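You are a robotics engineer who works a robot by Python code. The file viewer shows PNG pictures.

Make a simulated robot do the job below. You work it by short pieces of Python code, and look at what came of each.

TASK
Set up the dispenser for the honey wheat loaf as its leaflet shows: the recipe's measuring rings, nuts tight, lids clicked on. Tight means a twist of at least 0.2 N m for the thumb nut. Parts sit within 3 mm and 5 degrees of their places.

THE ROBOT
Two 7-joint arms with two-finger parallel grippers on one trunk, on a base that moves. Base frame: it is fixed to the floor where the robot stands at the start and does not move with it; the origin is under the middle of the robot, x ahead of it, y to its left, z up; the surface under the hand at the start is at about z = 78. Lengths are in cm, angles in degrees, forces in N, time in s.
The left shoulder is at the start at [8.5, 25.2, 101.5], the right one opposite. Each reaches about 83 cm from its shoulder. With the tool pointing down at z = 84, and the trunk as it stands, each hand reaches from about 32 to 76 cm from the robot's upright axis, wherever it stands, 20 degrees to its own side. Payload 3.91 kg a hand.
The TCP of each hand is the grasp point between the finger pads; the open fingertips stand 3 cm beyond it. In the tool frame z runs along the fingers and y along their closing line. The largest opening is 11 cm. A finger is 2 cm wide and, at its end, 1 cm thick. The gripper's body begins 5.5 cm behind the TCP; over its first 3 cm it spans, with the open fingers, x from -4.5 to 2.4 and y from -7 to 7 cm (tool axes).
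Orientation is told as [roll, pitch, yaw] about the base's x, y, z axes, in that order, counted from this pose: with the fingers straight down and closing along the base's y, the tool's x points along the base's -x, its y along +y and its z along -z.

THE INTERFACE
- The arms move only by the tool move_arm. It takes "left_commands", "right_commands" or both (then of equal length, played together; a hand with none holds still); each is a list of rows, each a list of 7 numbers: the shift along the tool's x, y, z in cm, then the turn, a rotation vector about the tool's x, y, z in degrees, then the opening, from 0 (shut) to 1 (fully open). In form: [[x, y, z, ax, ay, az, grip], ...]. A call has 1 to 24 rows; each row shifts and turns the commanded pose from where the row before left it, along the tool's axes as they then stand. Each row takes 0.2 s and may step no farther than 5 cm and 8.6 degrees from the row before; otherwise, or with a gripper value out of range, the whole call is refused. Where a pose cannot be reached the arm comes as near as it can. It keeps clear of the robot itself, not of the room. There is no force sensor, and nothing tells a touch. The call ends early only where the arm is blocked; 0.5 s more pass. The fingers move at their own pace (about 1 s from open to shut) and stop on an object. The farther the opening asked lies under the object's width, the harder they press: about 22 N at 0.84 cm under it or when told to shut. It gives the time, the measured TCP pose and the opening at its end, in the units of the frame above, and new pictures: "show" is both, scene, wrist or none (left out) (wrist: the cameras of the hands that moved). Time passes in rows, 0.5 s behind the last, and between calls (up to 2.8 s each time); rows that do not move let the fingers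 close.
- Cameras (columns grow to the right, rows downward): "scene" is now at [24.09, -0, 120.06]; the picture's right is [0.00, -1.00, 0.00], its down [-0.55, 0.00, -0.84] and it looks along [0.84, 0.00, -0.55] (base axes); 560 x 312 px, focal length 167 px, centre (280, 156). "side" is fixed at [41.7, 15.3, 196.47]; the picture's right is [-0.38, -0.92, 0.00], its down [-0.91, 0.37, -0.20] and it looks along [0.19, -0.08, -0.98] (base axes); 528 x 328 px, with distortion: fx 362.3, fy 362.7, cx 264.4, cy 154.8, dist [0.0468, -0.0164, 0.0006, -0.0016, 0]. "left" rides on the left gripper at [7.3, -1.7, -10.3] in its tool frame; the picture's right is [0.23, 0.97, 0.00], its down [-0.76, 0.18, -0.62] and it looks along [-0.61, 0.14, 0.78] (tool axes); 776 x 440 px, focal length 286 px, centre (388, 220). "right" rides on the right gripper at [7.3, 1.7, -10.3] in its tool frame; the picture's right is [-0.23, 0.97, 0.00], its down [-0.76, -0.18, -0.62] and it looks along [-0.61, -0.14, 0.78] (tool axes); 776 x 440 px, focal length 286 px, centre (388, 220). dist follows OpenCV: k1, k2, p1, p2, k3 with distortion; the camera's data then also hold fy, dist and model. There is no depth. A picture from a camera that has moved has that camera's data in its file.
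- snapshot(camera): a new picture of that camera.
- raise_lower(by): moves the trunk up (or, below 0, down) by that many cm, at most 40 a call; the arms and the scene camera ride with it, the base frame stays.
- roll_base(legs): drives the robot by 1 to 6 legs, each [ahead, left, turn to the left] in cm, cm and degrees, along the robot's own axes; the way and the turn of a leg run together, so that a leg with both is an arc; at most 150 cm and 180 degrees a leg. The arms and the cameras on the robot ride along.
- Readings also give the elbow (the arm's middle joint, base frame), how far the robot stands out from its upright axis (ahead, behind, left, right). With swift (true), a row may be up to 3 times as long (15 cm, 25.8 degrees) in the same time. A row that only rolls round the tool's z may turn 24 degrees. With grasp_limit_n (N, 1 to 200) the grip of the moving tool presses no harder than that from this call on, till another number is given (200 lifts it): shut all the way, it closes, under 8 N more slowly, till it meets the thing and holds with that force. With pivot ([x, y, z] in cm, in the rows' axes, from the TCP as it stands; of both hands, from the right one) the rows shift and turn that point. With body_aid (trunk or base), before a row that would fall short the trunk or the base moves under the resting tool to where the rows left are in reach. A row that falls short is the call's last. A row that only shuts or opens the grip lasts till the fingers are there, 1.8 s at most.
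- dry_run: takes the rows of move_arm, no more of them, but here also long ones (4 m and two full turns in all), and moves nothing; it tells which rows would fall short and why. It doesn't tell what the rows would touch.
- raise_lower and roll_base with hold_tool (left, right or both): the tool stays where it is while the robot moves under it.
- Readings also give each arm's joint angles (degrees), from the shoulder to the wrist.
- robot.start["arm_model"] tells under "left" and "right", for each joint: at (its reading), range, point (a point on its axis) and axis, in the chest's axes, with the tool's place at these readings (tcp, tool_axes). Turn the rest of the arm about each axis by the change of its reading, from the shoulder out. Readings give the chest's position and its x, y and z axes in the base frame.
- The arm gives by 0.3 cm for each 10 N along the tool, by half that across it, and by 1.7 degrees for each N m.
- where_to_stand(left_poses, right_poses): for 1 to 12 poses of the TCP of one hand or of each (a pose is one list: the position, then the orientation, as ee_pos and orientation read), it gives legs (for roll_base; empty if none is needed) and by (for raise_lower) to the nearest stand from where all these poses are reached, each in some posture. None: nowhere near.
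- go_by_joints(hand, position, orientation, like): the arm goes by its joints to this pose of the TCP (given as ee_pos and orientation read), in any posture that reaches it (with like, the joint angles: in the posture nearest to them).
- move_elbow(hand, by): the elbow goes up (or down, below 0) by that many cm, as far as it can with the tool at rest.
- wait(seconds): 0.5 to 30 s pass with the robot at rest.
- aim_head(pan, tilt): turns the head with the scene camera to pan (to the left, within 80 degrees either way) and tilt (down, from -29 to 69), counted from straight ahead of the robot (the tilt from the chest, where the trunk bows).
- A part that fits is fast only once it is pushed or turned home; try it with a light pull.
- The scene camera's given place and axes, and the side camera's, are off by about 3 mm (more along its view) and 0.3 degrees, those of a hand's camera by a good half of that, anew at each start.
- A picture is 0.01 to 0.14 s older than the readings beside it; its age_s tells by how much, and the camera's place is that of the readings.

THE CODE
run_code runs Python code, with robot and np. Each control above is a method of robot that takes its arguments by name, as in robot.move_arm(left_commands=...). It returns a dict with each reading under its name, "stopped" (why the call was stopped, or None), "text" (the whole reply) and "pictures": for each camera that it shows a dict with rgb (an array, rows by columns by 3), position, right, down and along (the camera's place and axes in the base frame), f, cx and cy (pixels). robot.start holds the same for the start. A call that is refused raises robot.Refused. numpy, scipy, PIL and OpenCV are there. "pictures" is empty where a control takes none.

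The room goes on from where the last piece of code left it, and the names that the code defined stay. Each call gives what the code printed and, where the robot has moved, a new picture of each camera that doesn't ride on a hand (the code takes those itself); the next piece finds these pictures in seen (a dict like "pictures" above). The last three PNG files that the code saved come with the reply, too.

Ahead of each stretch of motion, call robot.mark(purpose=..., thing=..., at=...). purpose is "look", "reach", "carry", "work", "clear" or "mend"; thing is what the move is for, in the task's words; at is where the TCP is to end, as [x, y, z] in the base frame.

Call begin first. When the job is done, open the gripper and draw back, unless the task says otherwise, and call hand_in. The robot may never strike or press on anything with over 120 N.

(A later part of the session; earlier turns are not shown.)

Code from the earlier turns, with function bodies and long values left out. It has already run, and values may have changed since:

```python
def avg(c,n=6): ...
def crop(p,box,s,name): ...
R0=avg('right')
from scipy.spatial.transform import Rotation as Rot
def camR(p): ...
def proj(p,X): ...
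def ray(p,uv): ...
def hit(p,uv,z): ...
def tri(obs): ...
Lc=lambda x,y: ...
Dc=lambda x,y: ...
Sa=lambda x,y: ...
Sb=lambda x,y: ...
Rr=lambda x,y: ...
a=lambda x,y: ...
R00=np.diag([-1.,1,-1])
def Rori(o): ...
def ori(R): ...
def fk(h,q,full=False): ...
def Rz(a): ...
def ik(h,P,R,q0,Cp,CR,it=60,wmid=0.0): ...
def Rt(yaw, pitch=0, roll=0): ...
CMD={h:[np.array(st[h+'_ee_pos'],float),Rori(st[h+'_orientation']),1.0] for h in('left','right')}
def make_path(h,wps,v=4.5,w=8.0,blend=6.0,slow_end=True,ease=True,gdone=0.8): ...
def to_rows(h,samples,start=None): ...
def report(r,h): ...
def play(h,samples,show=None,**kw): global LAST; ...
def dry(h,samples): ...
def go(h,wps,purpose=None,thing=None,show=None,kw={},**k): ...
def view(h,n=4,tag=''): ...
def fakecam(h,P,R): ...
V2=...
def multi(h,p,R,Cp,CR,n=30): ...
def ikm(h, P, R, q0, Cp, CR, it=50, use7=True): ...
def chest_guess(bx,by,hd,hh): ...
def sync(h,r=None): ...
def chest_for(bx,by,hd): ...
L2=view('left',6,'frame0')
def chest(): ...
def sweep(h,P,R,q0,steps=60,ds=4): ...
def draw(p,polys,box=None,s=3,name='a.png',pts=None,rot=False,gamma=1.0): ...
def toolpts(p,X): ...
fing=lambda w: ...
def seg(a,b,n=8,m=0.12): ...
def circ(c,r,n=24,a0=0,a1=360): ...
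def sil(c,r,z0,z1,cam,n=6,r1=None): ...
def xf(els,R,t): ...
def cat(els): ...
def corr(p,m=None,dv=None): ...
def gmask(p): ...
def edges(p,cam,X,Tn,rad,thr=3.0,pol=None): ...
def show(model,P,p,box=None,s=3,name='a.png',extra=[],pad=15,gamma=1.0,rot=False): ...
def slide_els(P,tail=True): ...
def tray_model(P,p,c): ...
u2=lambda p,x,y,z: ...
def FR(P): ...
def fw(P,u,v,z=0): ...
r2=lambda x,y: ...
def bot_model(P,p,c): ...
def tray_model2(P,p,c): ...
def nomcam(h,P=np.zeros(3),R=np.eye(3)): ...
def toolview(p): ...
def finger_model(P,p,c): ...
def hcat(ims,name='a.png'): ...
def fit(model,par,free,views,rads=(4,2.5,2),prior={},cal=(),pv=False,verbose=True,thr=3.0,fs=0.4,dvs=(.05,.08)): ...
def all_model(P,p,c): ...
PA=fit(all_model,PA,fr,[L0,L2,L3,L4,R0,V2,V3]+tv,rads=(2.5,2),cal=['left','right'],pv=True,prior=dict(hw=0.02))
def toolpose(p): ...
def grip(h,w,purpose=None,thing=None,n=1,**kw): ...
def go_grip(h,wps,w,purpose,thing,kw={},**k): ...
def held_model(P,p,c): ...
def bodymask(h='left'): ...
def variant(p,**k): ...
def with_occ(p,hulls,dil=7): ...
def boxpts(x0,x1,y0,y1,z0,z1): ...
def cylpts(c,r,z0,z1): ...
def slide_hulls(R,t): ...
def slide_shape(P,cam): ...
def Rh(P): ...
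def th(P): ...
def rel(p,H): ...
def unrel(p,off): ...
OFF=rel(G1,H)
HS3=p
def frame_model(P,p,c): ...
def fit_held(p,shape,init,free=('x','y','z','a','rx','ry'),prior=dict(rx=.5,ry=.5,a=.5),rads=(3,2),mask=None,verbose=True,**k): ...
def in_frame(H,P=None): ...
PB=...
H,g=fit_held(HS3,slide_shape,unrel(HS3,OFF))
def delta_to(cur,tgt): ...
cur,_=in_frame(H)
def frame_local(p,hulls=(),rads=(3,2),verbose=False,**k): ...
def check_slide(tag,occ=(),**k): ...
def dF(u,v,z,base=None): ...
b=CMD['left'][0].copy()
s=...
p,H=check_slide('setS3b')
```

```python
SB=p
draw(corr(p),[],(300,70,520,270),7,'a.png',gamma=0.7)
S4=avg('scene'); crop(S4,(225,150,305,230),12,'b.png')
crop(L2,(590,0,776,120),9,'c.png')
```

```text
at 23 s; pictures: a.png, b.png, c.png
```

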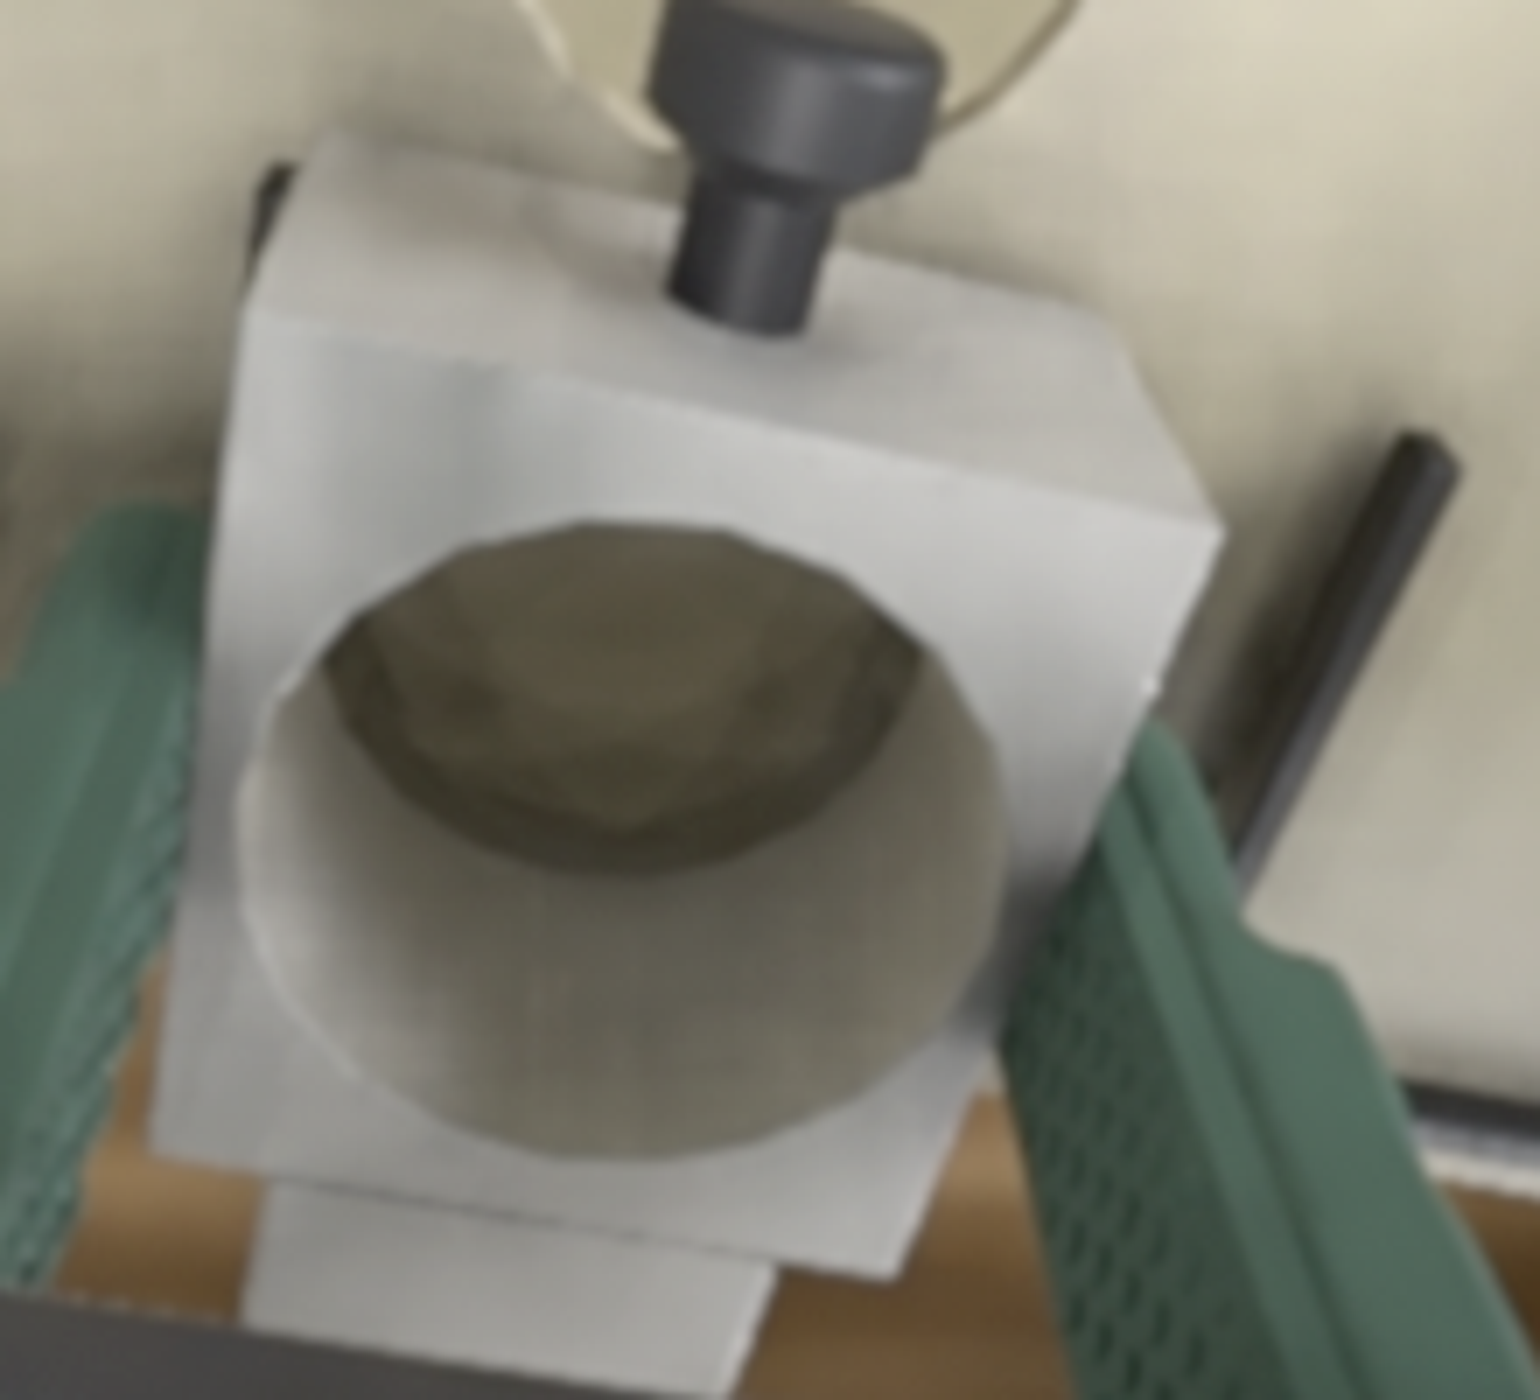

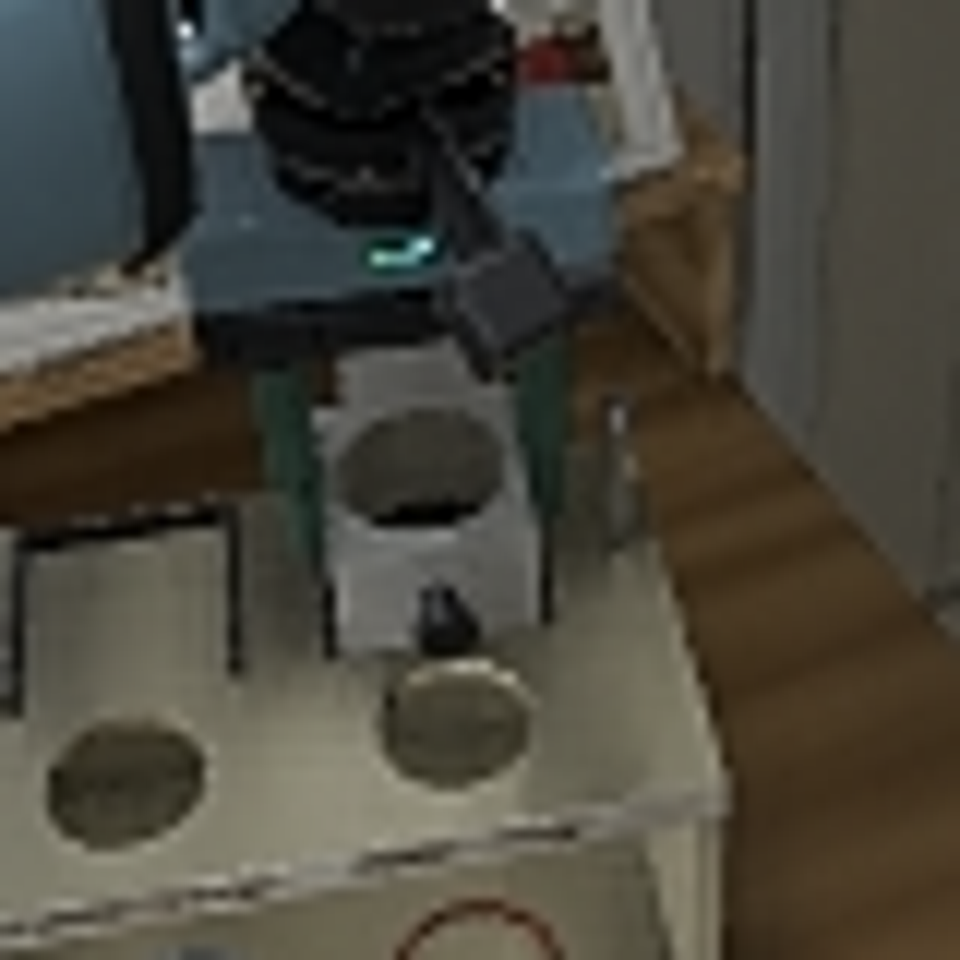

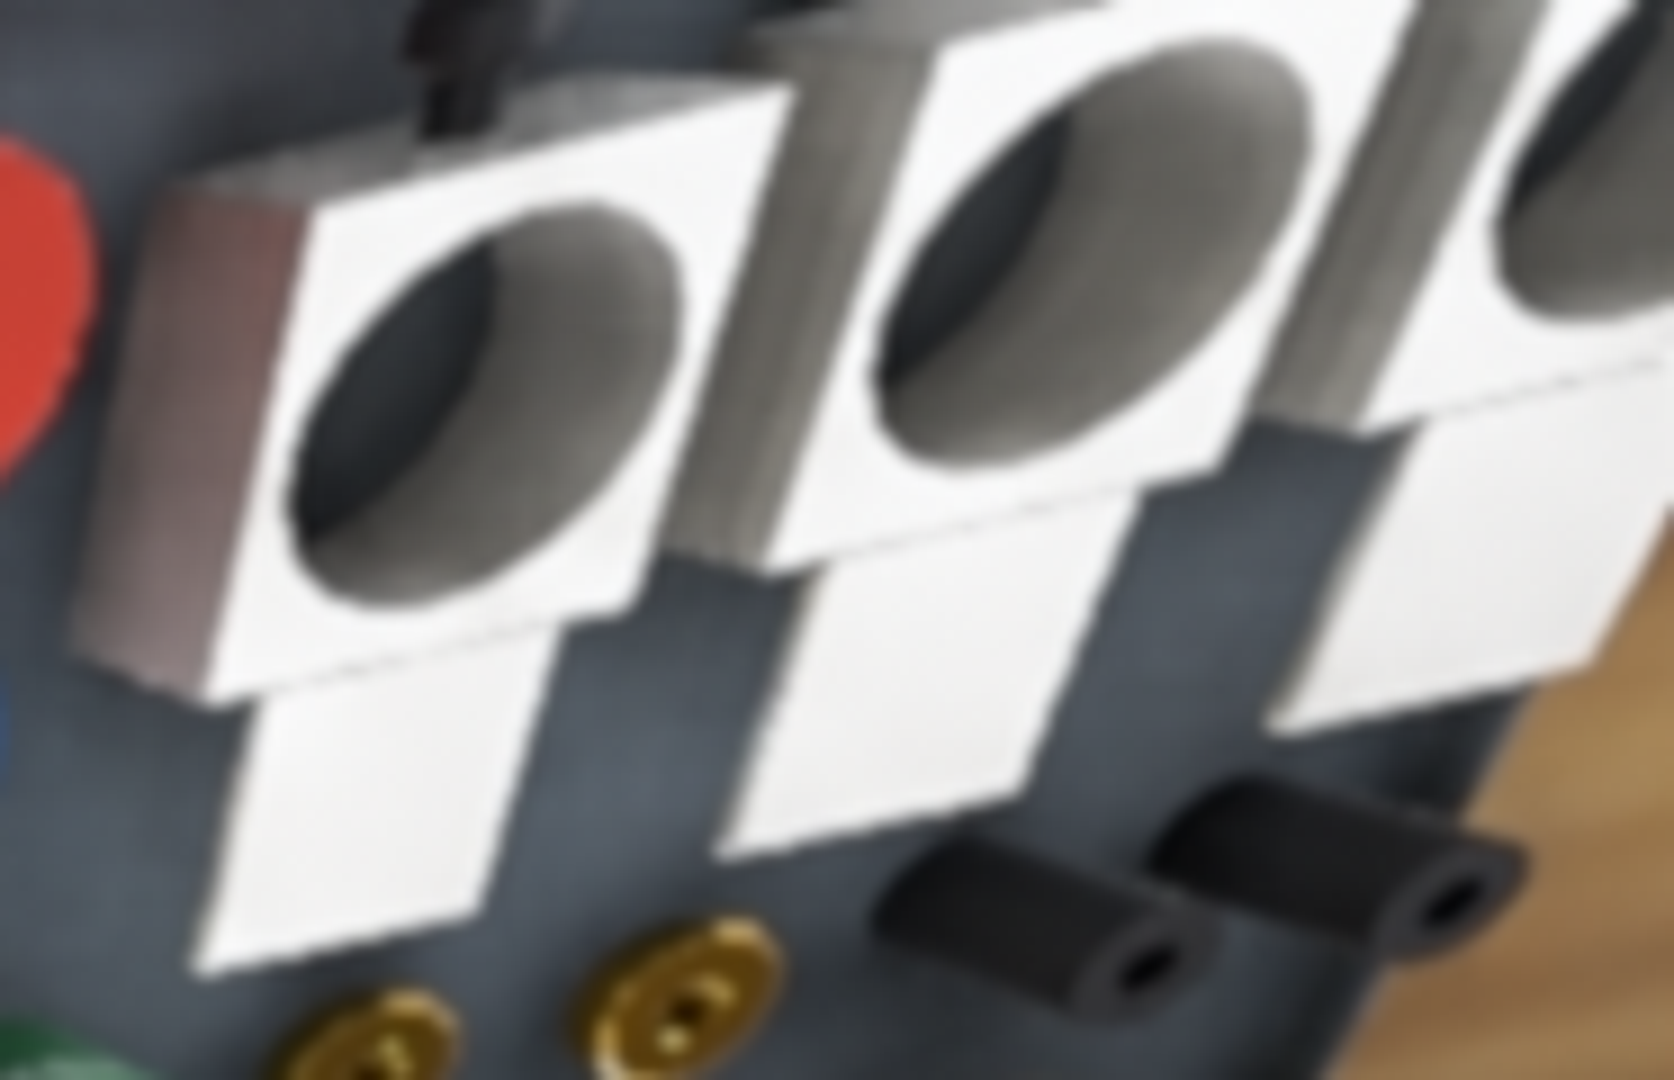

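```python
def tof(X): R,t=FR(PA); return R.T@(np.array(X)-t)
c=corr(SB)
def hf(c,uv,z): return tof(hit(c,uv,PA['f_z']+z))
q=lambda x,y:(300+x/7,70+y/7)
for z in(0.55,0.75):
    print(z,'guide outer',hf(c,q(260,180),z),hf(c,q(247,250),z),'slide BL',hf(c,q(325,130),z),'BR',hf(c,q(1105,315),z))
print('mid guide: bottom-out',hf(c,q(1400,435),0),hf(c,q(1250,720),0),'top-out',hf(c,q(1425,470),.75),hf(c,q(1255,790),.75),'top-in',hf(c,q(1460,475),.75),hf(c,q(1245,905),.75))
def slide_shape2(P,cam):
    return slide_shape(P,cam)+[circ([0,0,-P['s_h']],P['s_r'],12,-40,65)]
H2,g=fit_held(SB,slide_shape2,H,free=('x','y','z','a','rx','ry','s_h','s_hw','s_r','s_f','s_b'),prior=dict(rx=.3,ry=.3,z=0.03))
print(in_frame(H2))
show(held_model,H2,g,(300,70,520,270),6,'a.png',gamma=0.7)
# guides, close look
def guide_dbg(P):
    e=[]
    for v in(1,0):
        for s in(1,-1):
            for y in(v*9+s*P['g_in'],v*9+s*P['g_out']):
                e+=[np.array([fw(P,P['g_f'],y,0),fw(P,P['g_f'],y,P['g_h']),fw(P,P['g_b']+.3,y,P['g_h'])]),np.array([fw(P,P['g_f'],y,0),fw(P,P['g_b'],y,0)])]
        e+=[np.array([fw(P,u,v*9-3,z),fw(P,u,v*9+3,z)]) for u,z in((P['g_b'],0),(P['g_b'],P['g_h']),(P['g_b']+.3,P['g_h']))]
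    return e
draw(c,guide_dbg(PA),(490,140,750,280),6.5,'b.png',gamma=0.55)
```

```text
0.55 guide outer [ -2.8  -12.34   0.55] [ -2.29 -12.37   0.55] slide BL [ -3.24 -11.92   0.55] BR [-3.26 -6.08  0.55]
0.75 guide outer [ -2.86 -12.31   0.75] [ -2.36 -12.35   0.75] slide BL [ -3.29 -11.91   0.75] BR [-3.31 -6.14  0.75]
mid guide: bottom-out [-2.74 -3.27  0.  ] [-0.07 -3.37  0.  ] top-out [-2.75 -3.3   0.75] [ 0.2  -3.39  0.75] top-in [-2.78 -3.02  0.75] [ 1.34 -2.98  0.75]
x=59.63(0.02) y=-24.96(0.01) z=95.99(0.03) a=-14.40(0.16) rx=-0.58(0.20) ry=-0.45(0.20) s_h=3.87(0.04) s_hw=2.93(0.01) s_r=2.54(0.01) s_f=3.23(0.01) s_b=3.21(0.03)
  res [('setS3b', 98, 0.22)]
(array([-0.05, -8.98,  4.41]), array([-0.58, -0.45, -0.14]))
at 23 s; pictures: a.png, b.png
```

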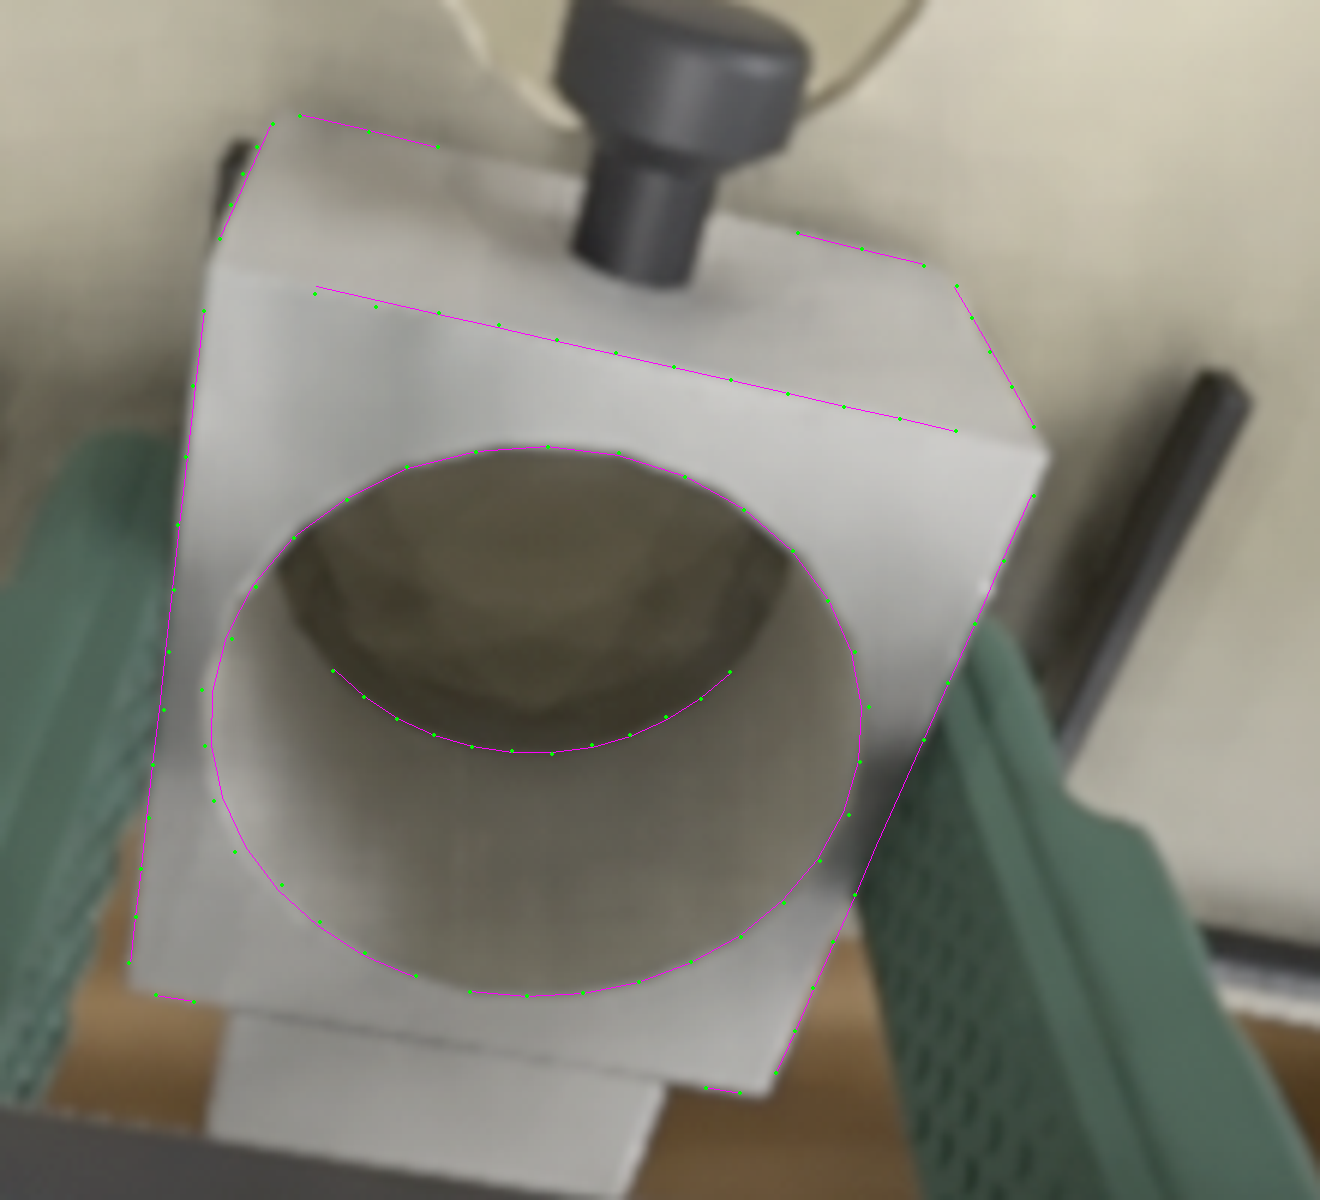

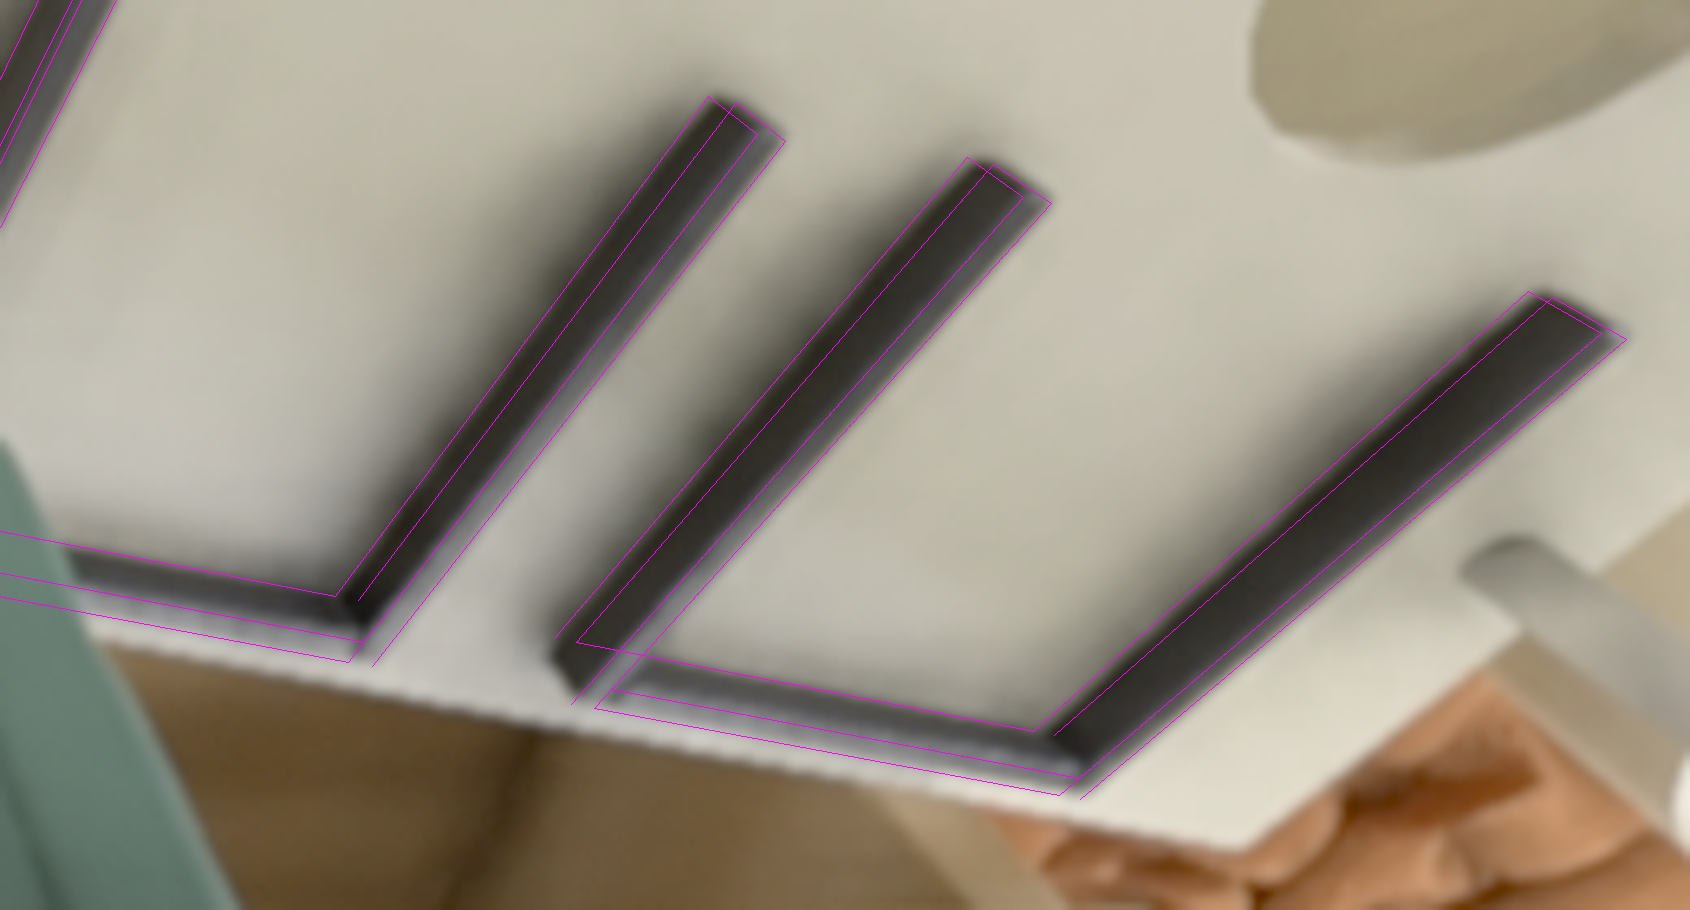

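```python
PA['s_h']=3.85
b=CMD['left'][0].copy(); Rr_,g_=CMD['left'][1],CMD['left'][2]
s=[(dF(*d,b),Rr_,g_) for d in[(-0.1,0,0.45),(-0.45,0,0.55),(-0.8,0,0.5),(-0.85,0,0.25),(-0.85,0,0.1)]]
robot.mark(purpose='mend',thing='slide',at=s[-1][0].round(1).tolist()); play('left',s)
p,H=check_slide('setS3c')
```

```text
t=24.4 left pos [ 58.91 -24.71  96.69] ori [-0.2, 0.2, -14.3] w 5.74 | err [-0.05 -0.01  0.08] [-0.14  0.24  0.02] | q [108.3, 13.0, -85.2, 64.8, 84.7, -91.5, 63.9] stopped None

  res [('setS3c', 132, 0.19)]
  dv [[0.1, 0.02, -0.17, 0.1, 0.01, 0.03]]
x=58.98(0.01) y=-24.72(0.01) z=95.50(0.02) a=-14.16(0.18) rx=-0.06(0.30) ry=0.01(0.19)
  res [('setS3c', 81, 0.21)]
in frame (array([-0.73, -8.91,  3.92]), array([-0.06,  0.01,  0.11])) rel [-0.16  0.03  1.25]
at 24 s; pictures: scene, side, a.png
```

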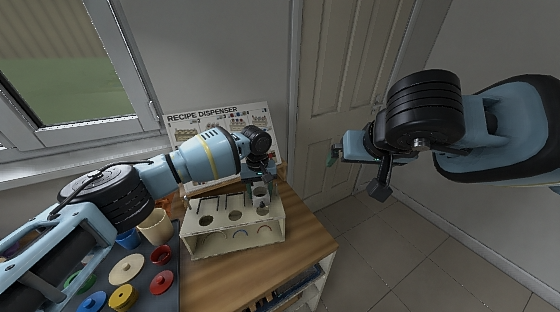

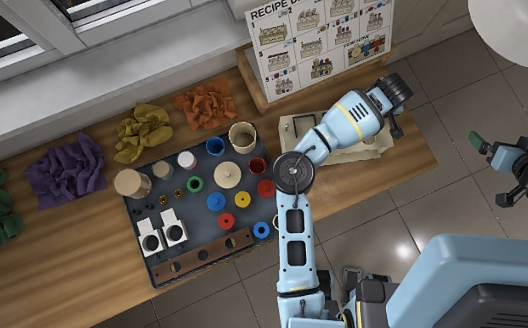

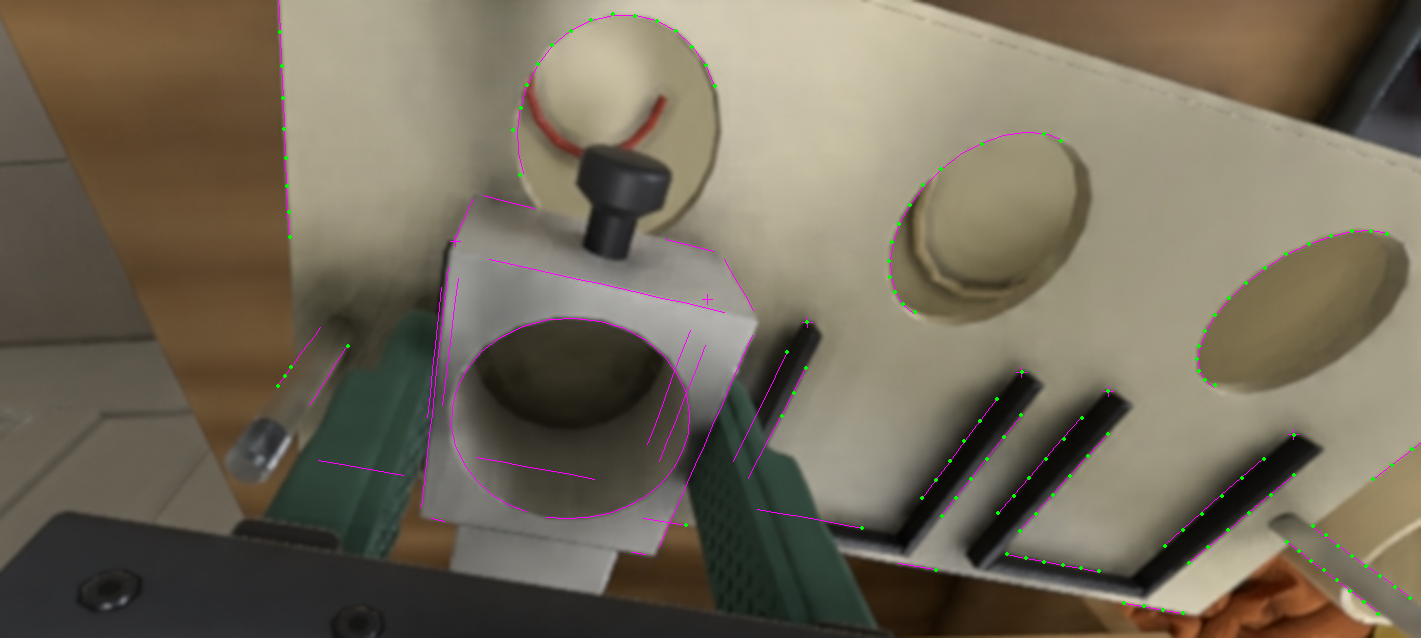

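```python
b=CMD['left'][0].copy()
s=[(dF(*d,b),Rr_,g_) for d in[(0.35,-0.02,0.0),(0.65,-0.04,0.0),(0.8,-0.05,0.0)]]
robot.mark(purpose='carry',thing='slide',at=s[-1][0].round(1).tolist()); play('left',s)
p,H=check_slide('setS3d')
```

```text
t=25.3 left pos [ 59.77 -25.04  96.54] ori [0.0, 0.2, -14.3] w 5.74 | err [ 0.04 -0.09 -0.07] [0.05 0.19 0.02] | q [108.4, 11.8, -85.2, 61.5, 84.4, -91.5, 61.8] stopped None

  res [('setS3d', 137, 0.22)]
  dv [[0.1, 0.02, -0.15, 0.09, 0.06, -0.03]]
x=59.81(0.01) y=-24.98(0.01) z=95.43(0.02) a=-14.17(0.18) rx=0.13(0.31) ry=-0.00(0.19)
  res [('setS3d', 81, 0.23)]
in frame (array([ 0.14, -8.95,  3.85]), array([ 0.13, -0.  ,  0.1 ])) rel [-0.16  0.03  1.25]
at 25 s; pictures: scene, side, a.png
```

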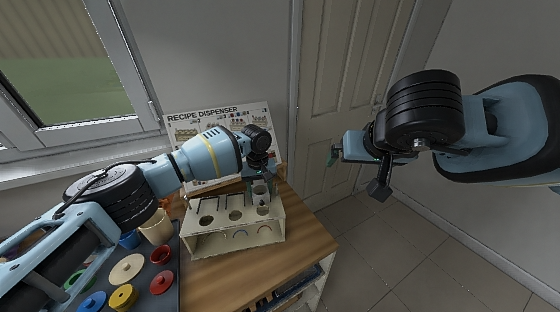

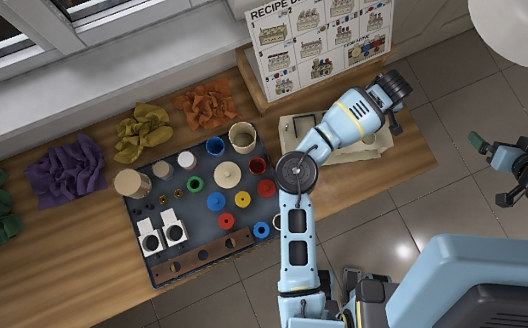

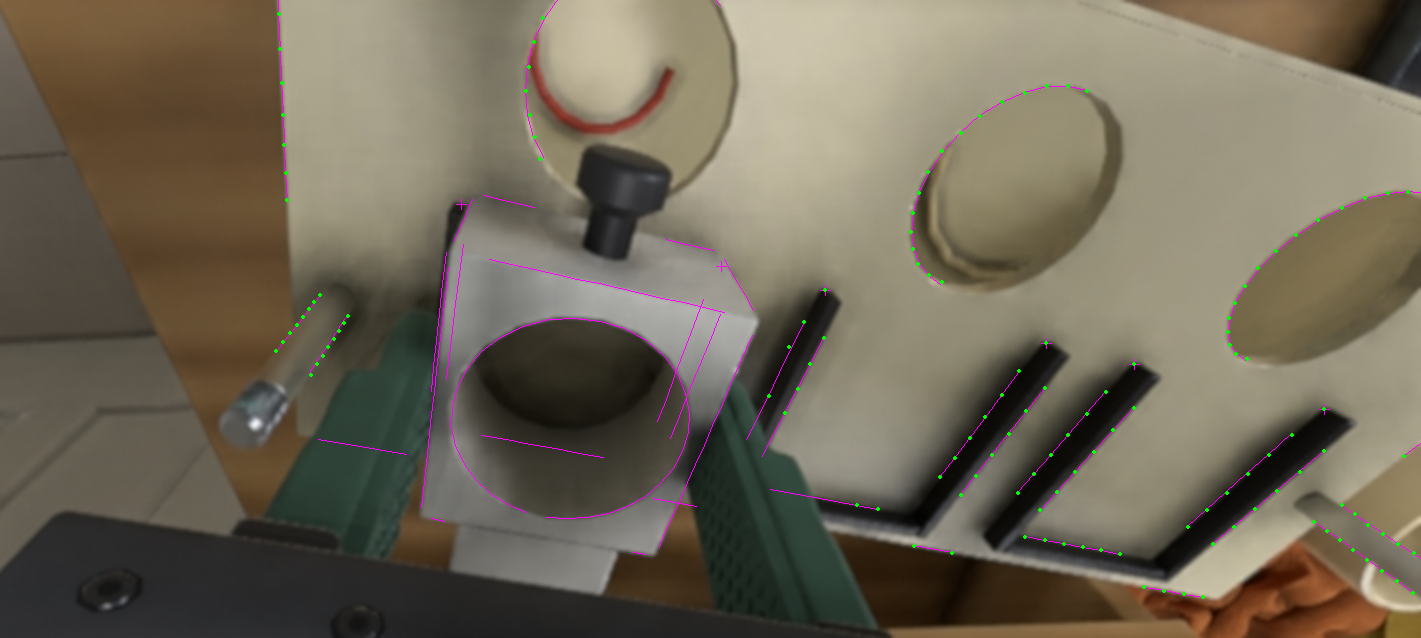

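```python
b=CMD['left'][0].copy()
s=[(dF(-0.1,0,0,b),Rr_,g_),(dF(-0.1,0,0,b),Rr_,6.5/11)]
robot.mark(purpose='clear',thing='slide',at=s[-1][0].round(1).tolist()); play('left',s)
sB=np.array([PA['sB_x'],PA['sB_y'],83.5])
wps=[(dF(0,0,5.5),None,None),([53,4,102],Rt(-8),None),(sB+[0,0,7],Rt(0),6.4/11),(sB+[0,0,2.5],None,None),(sB,None,None)]
r=go_grip('left',wps,4.6,'reach','slide',v=[3.5,4.8,4.8,3,1.6],blend=[2.5,10,3,0])
G2=view('left',4,'gripB')
H,g=fit_held(G2,slide_shape,dict(x=sB[0],y=sB[1],z=82.1,a=0,rx=0,ry=0)); OFF=rel(G2,H); print(OFF[0],np.degrees(Rot.from_matrix(OFF[1]@R00).as_rotvec()))
show(held_model,H,g,name='a.png',pad=50)
```

```text
t=26.0 left pos [ 59.63 -25.07  96.61] ori [0.0, 0.1, -14.4] w 6.52 | err [ 0.   -0.14  0.  ] [ 0.02  0.1  -0.08] | q [108.4, 11.9, -85.2, 61.9, 84.4, -91.5, 62.0] stopped None
t=30.8 left pos [50.77 40.95 83.44] ori [0.0, 0.2, -0.3] w 5.73 | err [-0.02  0.02 -0.06] [ 0.   0.2 -0.3] | q [95.2, 108.9, -105.5, 104.3, 87.7, -57.6, 21.6] stopped None
x=50.96(0.01) y=41.08(0.01) z=82.10(0.02) a=-0.37(0.15) rx=-0.01(0.26) ry=-0.18(0.16)
  res [('gripB', 87, 0.14)]
[-0.2   0.01  1.43] [-0.24 -0.31  0.04]
at 31 s; pictures: scene, side, a.png
```

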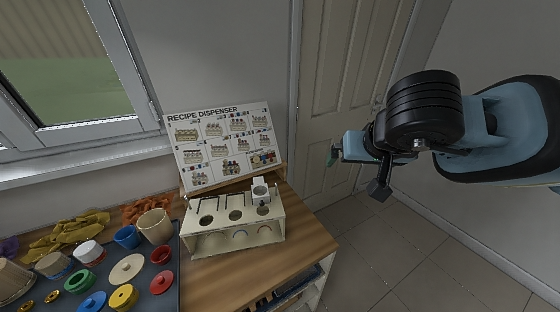

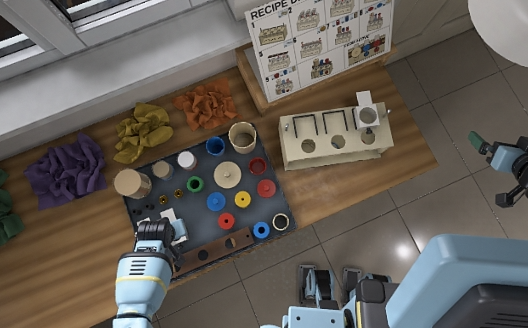

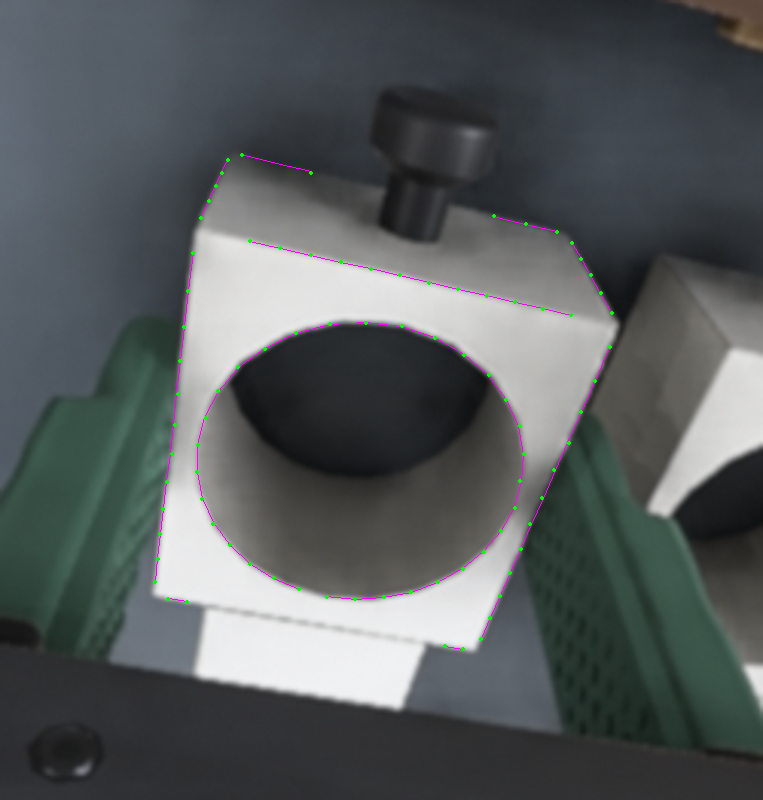

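```python
fa=PA['f_a']; SLD={-1:np.array([0.04,-8.95,3.85])}
def placed_hulls():
    R,t=FR(PA); return sum([slide_hulls(R,R@c+t) for c in SLD.values()],[])
def tcp_for(Xw,R): return np.array(Xw)-R@OFF[0]
Rp=Rt(fa); hov=tcp_for(fw(PA,-0.7,0.05,3.85+1.25),Rp)
wps=[(CMD['left'][0]+[0,0,7.5],None,None),([53.5,9,101.5],Rt(-8),None),(hov+Rz(fa)@[-2,0,3.2],Rp,None),(hov,Rp,None)]
r=go('left',wps,'carry','slide',v=[3.5,4.8,4.8,2.0],blend=[4,10,2.5])
p,H=check_slide('hovS2',placed_hulls(),guides=(1,0),studs=(1,))
```

```text
t=34.8 left pos [ 61.   -16.17  98.  ] ori [0.0, -0.1, -14.0] w 5.72 | err [-0.03 -0.16 -0.11] [-0.02 -0.1   0.27] | q [106.9, 27.7, -82.0, 79.0, 83.9, -94.2, 63.3] stopped None

  res [('hovS2', 97, 0.21)]
  dv [[-0.0, 0.02, -0.13, 0.03, 0.05, 0.02]]
x=61.13(0.01) y=-16.09(0.01) z=96.60(0.02) a=-14.04(0.15) rx=0.21(0.28) ry=-0.74(0.17)
  res [('hovS2', 83, 0.19)]
in frame (array([-0.77, -0.01,  5.02]), array([ 0.21, -0.74,  0.23])) rel [-0.19  0.02  1.44]
at 35 s; pictures: scene, side, a.png
```

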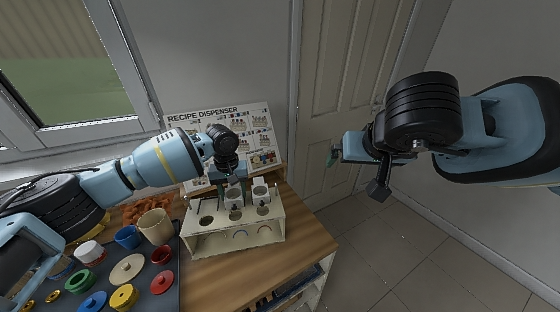

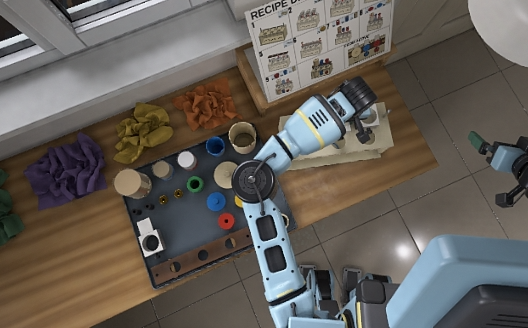

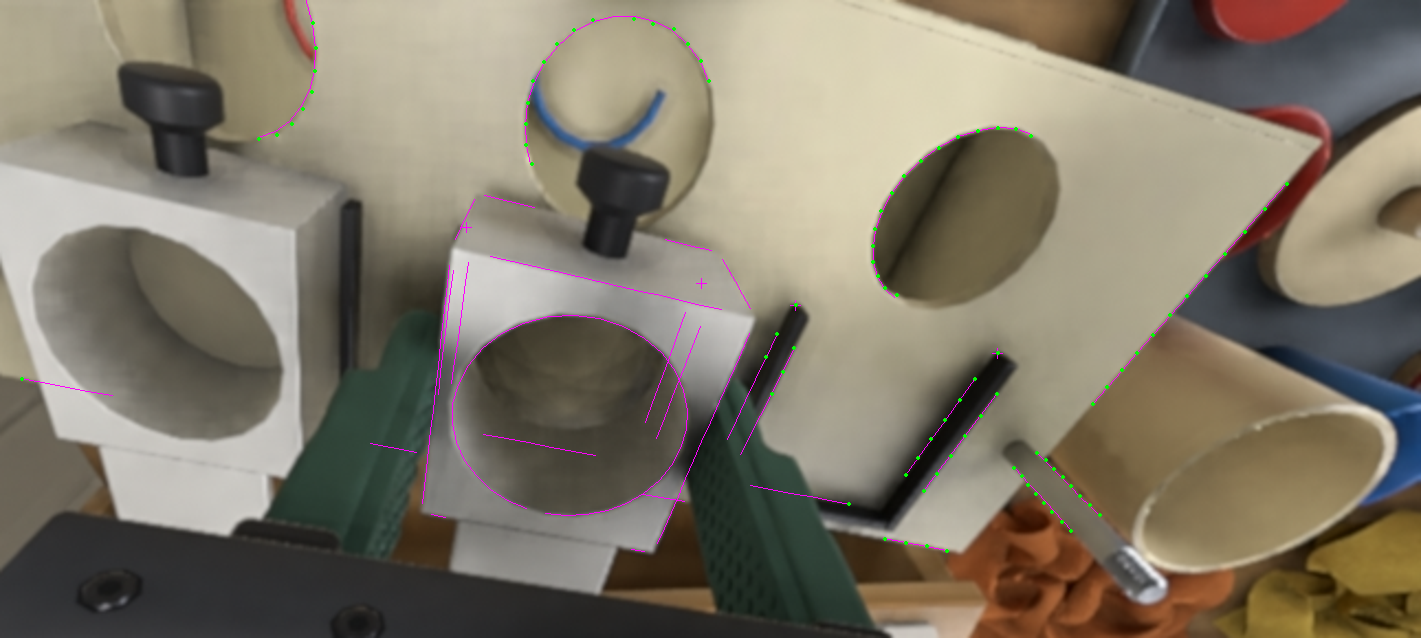

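```python
cur,ang=in_frame(H); Rn=Rz(-0.15)@CMD['left'][1]; g_=CMD['left'][2]
tg=[delta_to(cur,t) for t in([-0.65,0.05,4.7],[-0.55,0.05,4.3],[-0.5,0.05,3.95])]; fin=[delta_to(cur,t) for t in([-0.15,0.04,3.9],[0.04,0.03,3.88])]
robot.mark(purpose='carry',thing='slide',at=fin[-1].round(1).tolist())
r=play('left',[(t,Rn,g_) for t in tg])
if r['left_ee_pos'][2]-CMD['left'][0][2]<0.2: play('left',[(t,Rn,g_) for t in fin])
p,H=check_slide('setS2',placed_hulls(),guides=(1,0),studs=(1,))
```

```text
t=35.7 left pos [ 61.22 -15.96  97.5 ] ori [0.3, 0.1, -14.5] w 5.72 | err [-0.09  0.06  0.46] [ 0.32  0.02 -0.08] | q [107.1, 27.5, -83.4, 77.9, 84.3, -93.3, 62.2] stopped None

  res [('setS2', 94, 0.17)]
  dv [[0.15, -0.02, -0.19, 0.04, 0.03, -0.01]]
x=61.34(0.01) y=-16.02(0.01) z=96.05(0.02) a=-14.49(0.16) rx=0.64(0.28) ry=-0.41(0.18)
  res [('setS2', 82, 0.21)]
in frame (array([-0.59,  0.11,  4.47]), array([ 0.64, -0.41, -0.22])) rel [-0.19  0.02  1.43]
at 36 s; pictures: scene, side, a.png
```

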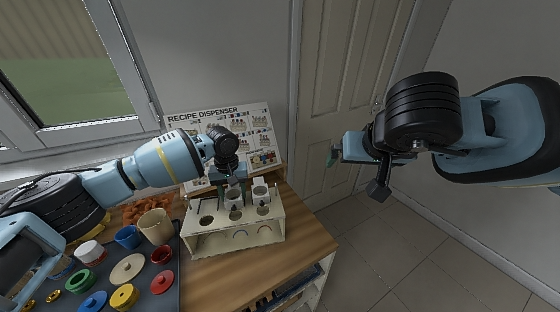

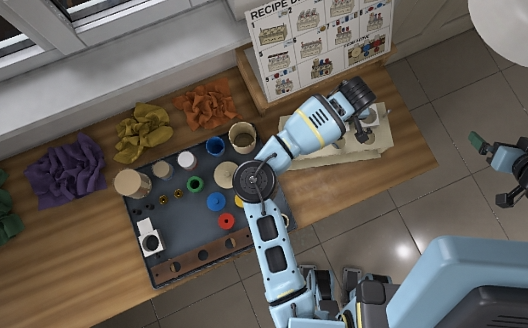

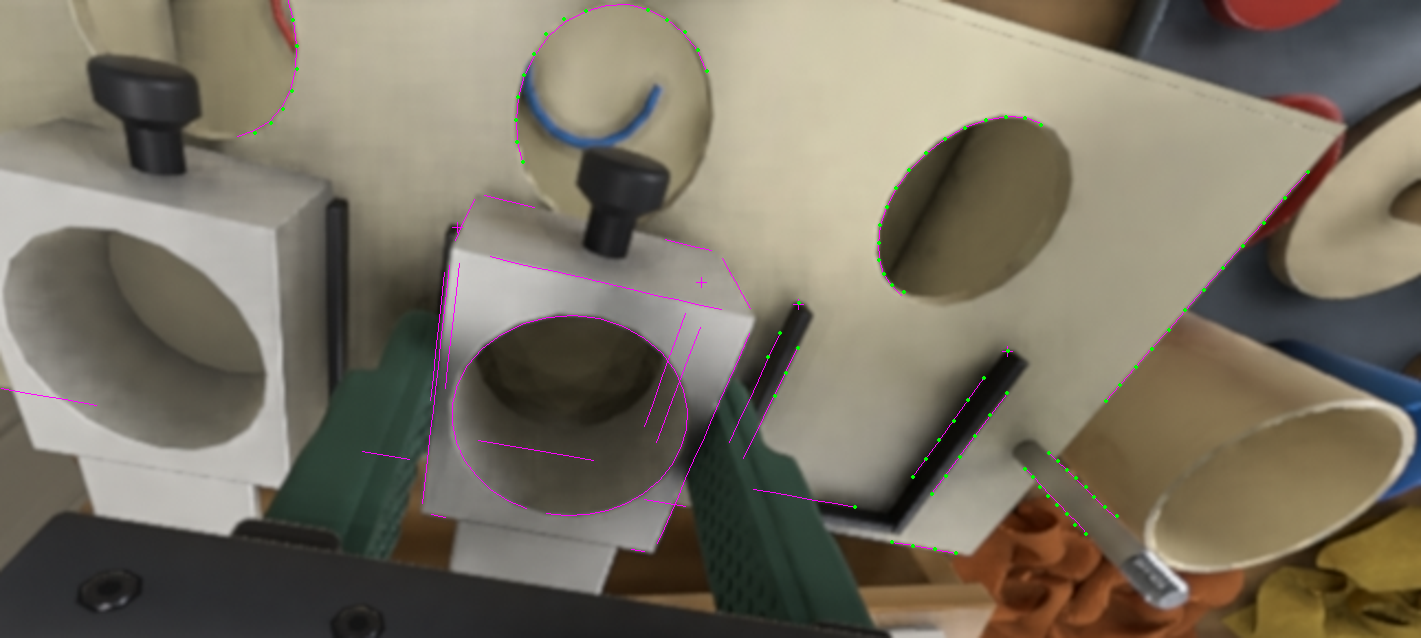

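```python
b=CMD['left'][0].copy(); Rn=Rz(0.1)@CMD['left'][1]
s=[(dF(*d,b),Rn,g_) for d in[(0,-0.02,0.4),(0,-0.09,0.4),(0,-0.16,0.37),(0,-0.2,0.3),(0.05,-0.13,0.1),(0.1,-0.1,0.0)]]
robot.mark(purpose='mend',thing='slide',at=s[-1][0].round(1).tolist()); r=play('left',s)
if r['left_ee_pos'][2]-CMD['left'][0][2]<0.2:
    robot.mark(purpose='carry',thing='slide',at=dF(0.55,-0.09,-0.06,b).round(1).tolist()); play('left',[(dF(*d,b),Rn,g_) for d in[(0.4,-0.09,-0.04),(0.55,-0.09,-0.06)]])
p,H=check_slide('setS2b',placed_hulls(),guides=(1,0),studs=(1,))
```

```text
t=37.2 left pos [ 61.31 -16.13  97.  ] ori [-0.1, -0.1, -14.5] w 5.72 | err [-0.07  0.01 -0.04] [-0.12 -0.07 -0.18] | q [106.7, 27.5, -83.3, 78.1, 83.9, -92.7, 62.3] stopped None
t=38.0 left pos [ 61.68 -16.27  96.86] ori [-0.1, -0.1, -14.5] w 5.72 | err [-0.14 -0.03 -0.12] [-0.12 -0.07 -0.18] | q [106.7, 27.0, -83.3, 76.7, 83.8, -92.6, 61.3] stopped None

  res [('setS2b', 89, 0.17)]
  dv [[0.07, 0.02, -0.01, -0.01, 0.03, 0.07]]
x=61.88(0.01) y=-16.28(0.01) z=95.59(0.02) a=-14.54(0.15) rx=0.20(0.29) ry=-0.51(0.18)
  res [('setS2b', 84, 0.21)]
in frame (array([-0.01, -0.01,  4.01]), array([ 0.2 , -0.51, -0.27])) rel [-0.19  0.02  1.43]
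at 38 s; pictures: scene, side, a.png
```

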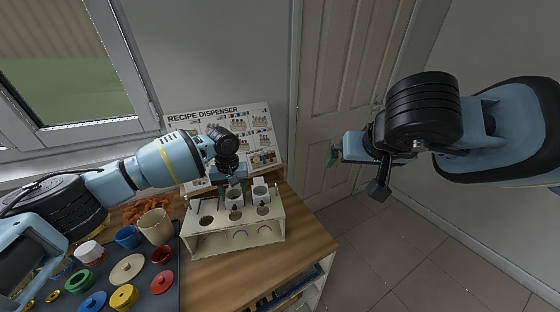

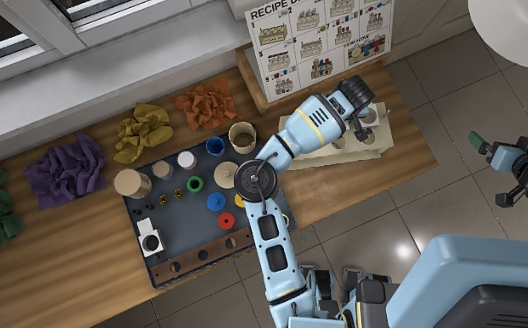

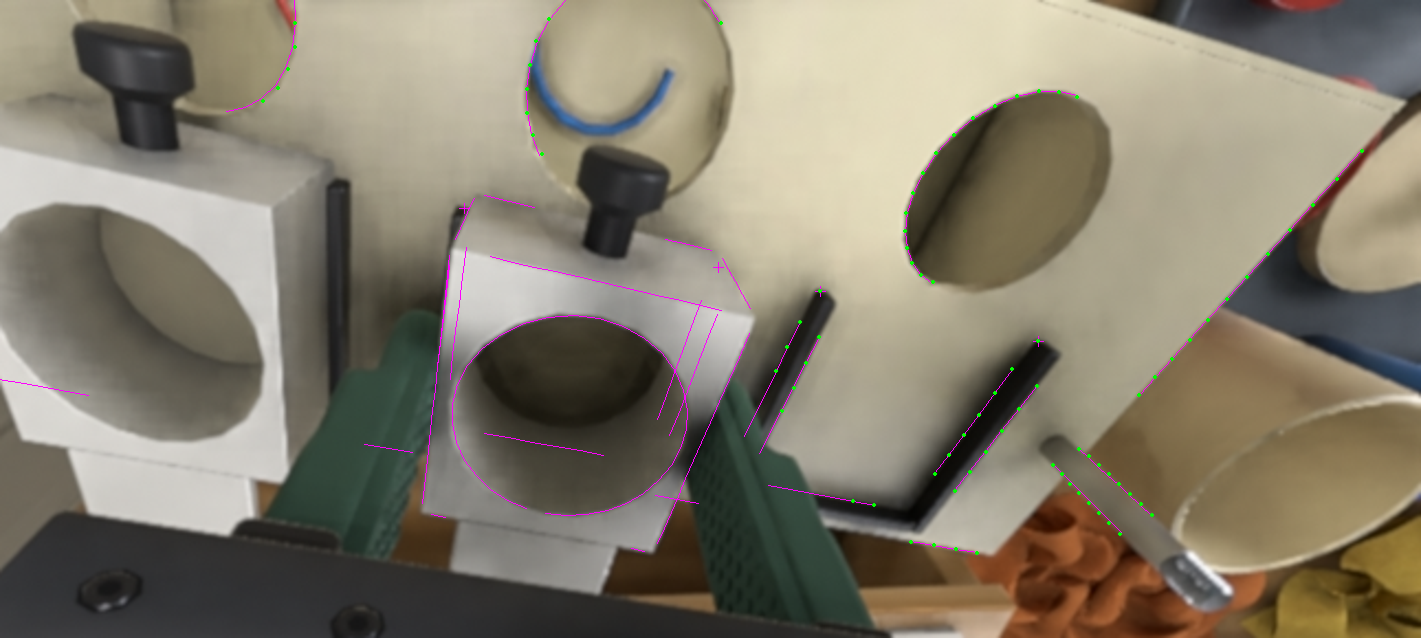

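```python
b=CMD['left'][0].copy(); Rr_=CMD['left'][1]
s=[(dF(0.03,0,-0.2,b),Rr_,g_),(dF(0.03,0,-0.2,b),Rr_,6.5/11)]
robot.mark(purpose='clear',thing='slide',at=s[-1][0].round(1).tolist()); play('left',s); SLD[0]=np.array([0.02,0,3.85])
sC=np.array([PA['sC_x']+0.1,PA['sC_y']+0.05,83.4])
wps=[(dF(0,0,5.5),None,None),([54,6,102],Rt(-8),None),(sC+[0,0,7],Rt(0),6.5/11),(sC+[0,0,2.5],None,None),(sC,None,None)]
r=go_grip('left',wps,4.6,'reach','slide',v=[3.5,4.8,4.8,3,1.6],blend=[2.5,10,3,0])
G3=view('left',4,'gripC')
H,g=fit_held(G3,slide_shape,dict(x=sC[0],y=sC[1],z=82.1,a=0,rx=0,ry=0)); OFF=rel(G3,H); print(OFF[0],np.degrees(Rot.from_matrix(OFF[1]@R00).as_rotvec()))
show(held_model,H,g,name='a.png',pad=50)
```

```text
t=38.7 left pos [ 61.76 -16.37  96.65] ori [-0.1, -0.1, -14.5] w 6.56 | err [-0.09 -0.12 -0.13] [-0.12 -0.07 -0.18] | q [106.5, 26.9, -83.3, 76.4, 83.6, -92.4, 61.1] stopped None
t=43.6 left pos [50.98 48.67 83.33] ori [0.1, -0.1, -0.1] w 5.75 | err [ 0.11  0.08 -0.07] [ 0.1 -0.1 -0.1] | q [97.1, 110.1, -108.4, 91.6, 95.4, -56.9, 5.6] stopped None
x=50.90(0.01) y=48.56(0.01) z=82.08(0.02) a=-0.02(0.15) rx=0.17(0.26) ry=-0.10(0.16)
  res [('gripC', 88, 0.16)]
[0.03 0.01 1.27] [-0.19 -0.13  0.02]
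at 44 s; pictures: scene, side, a.png
```

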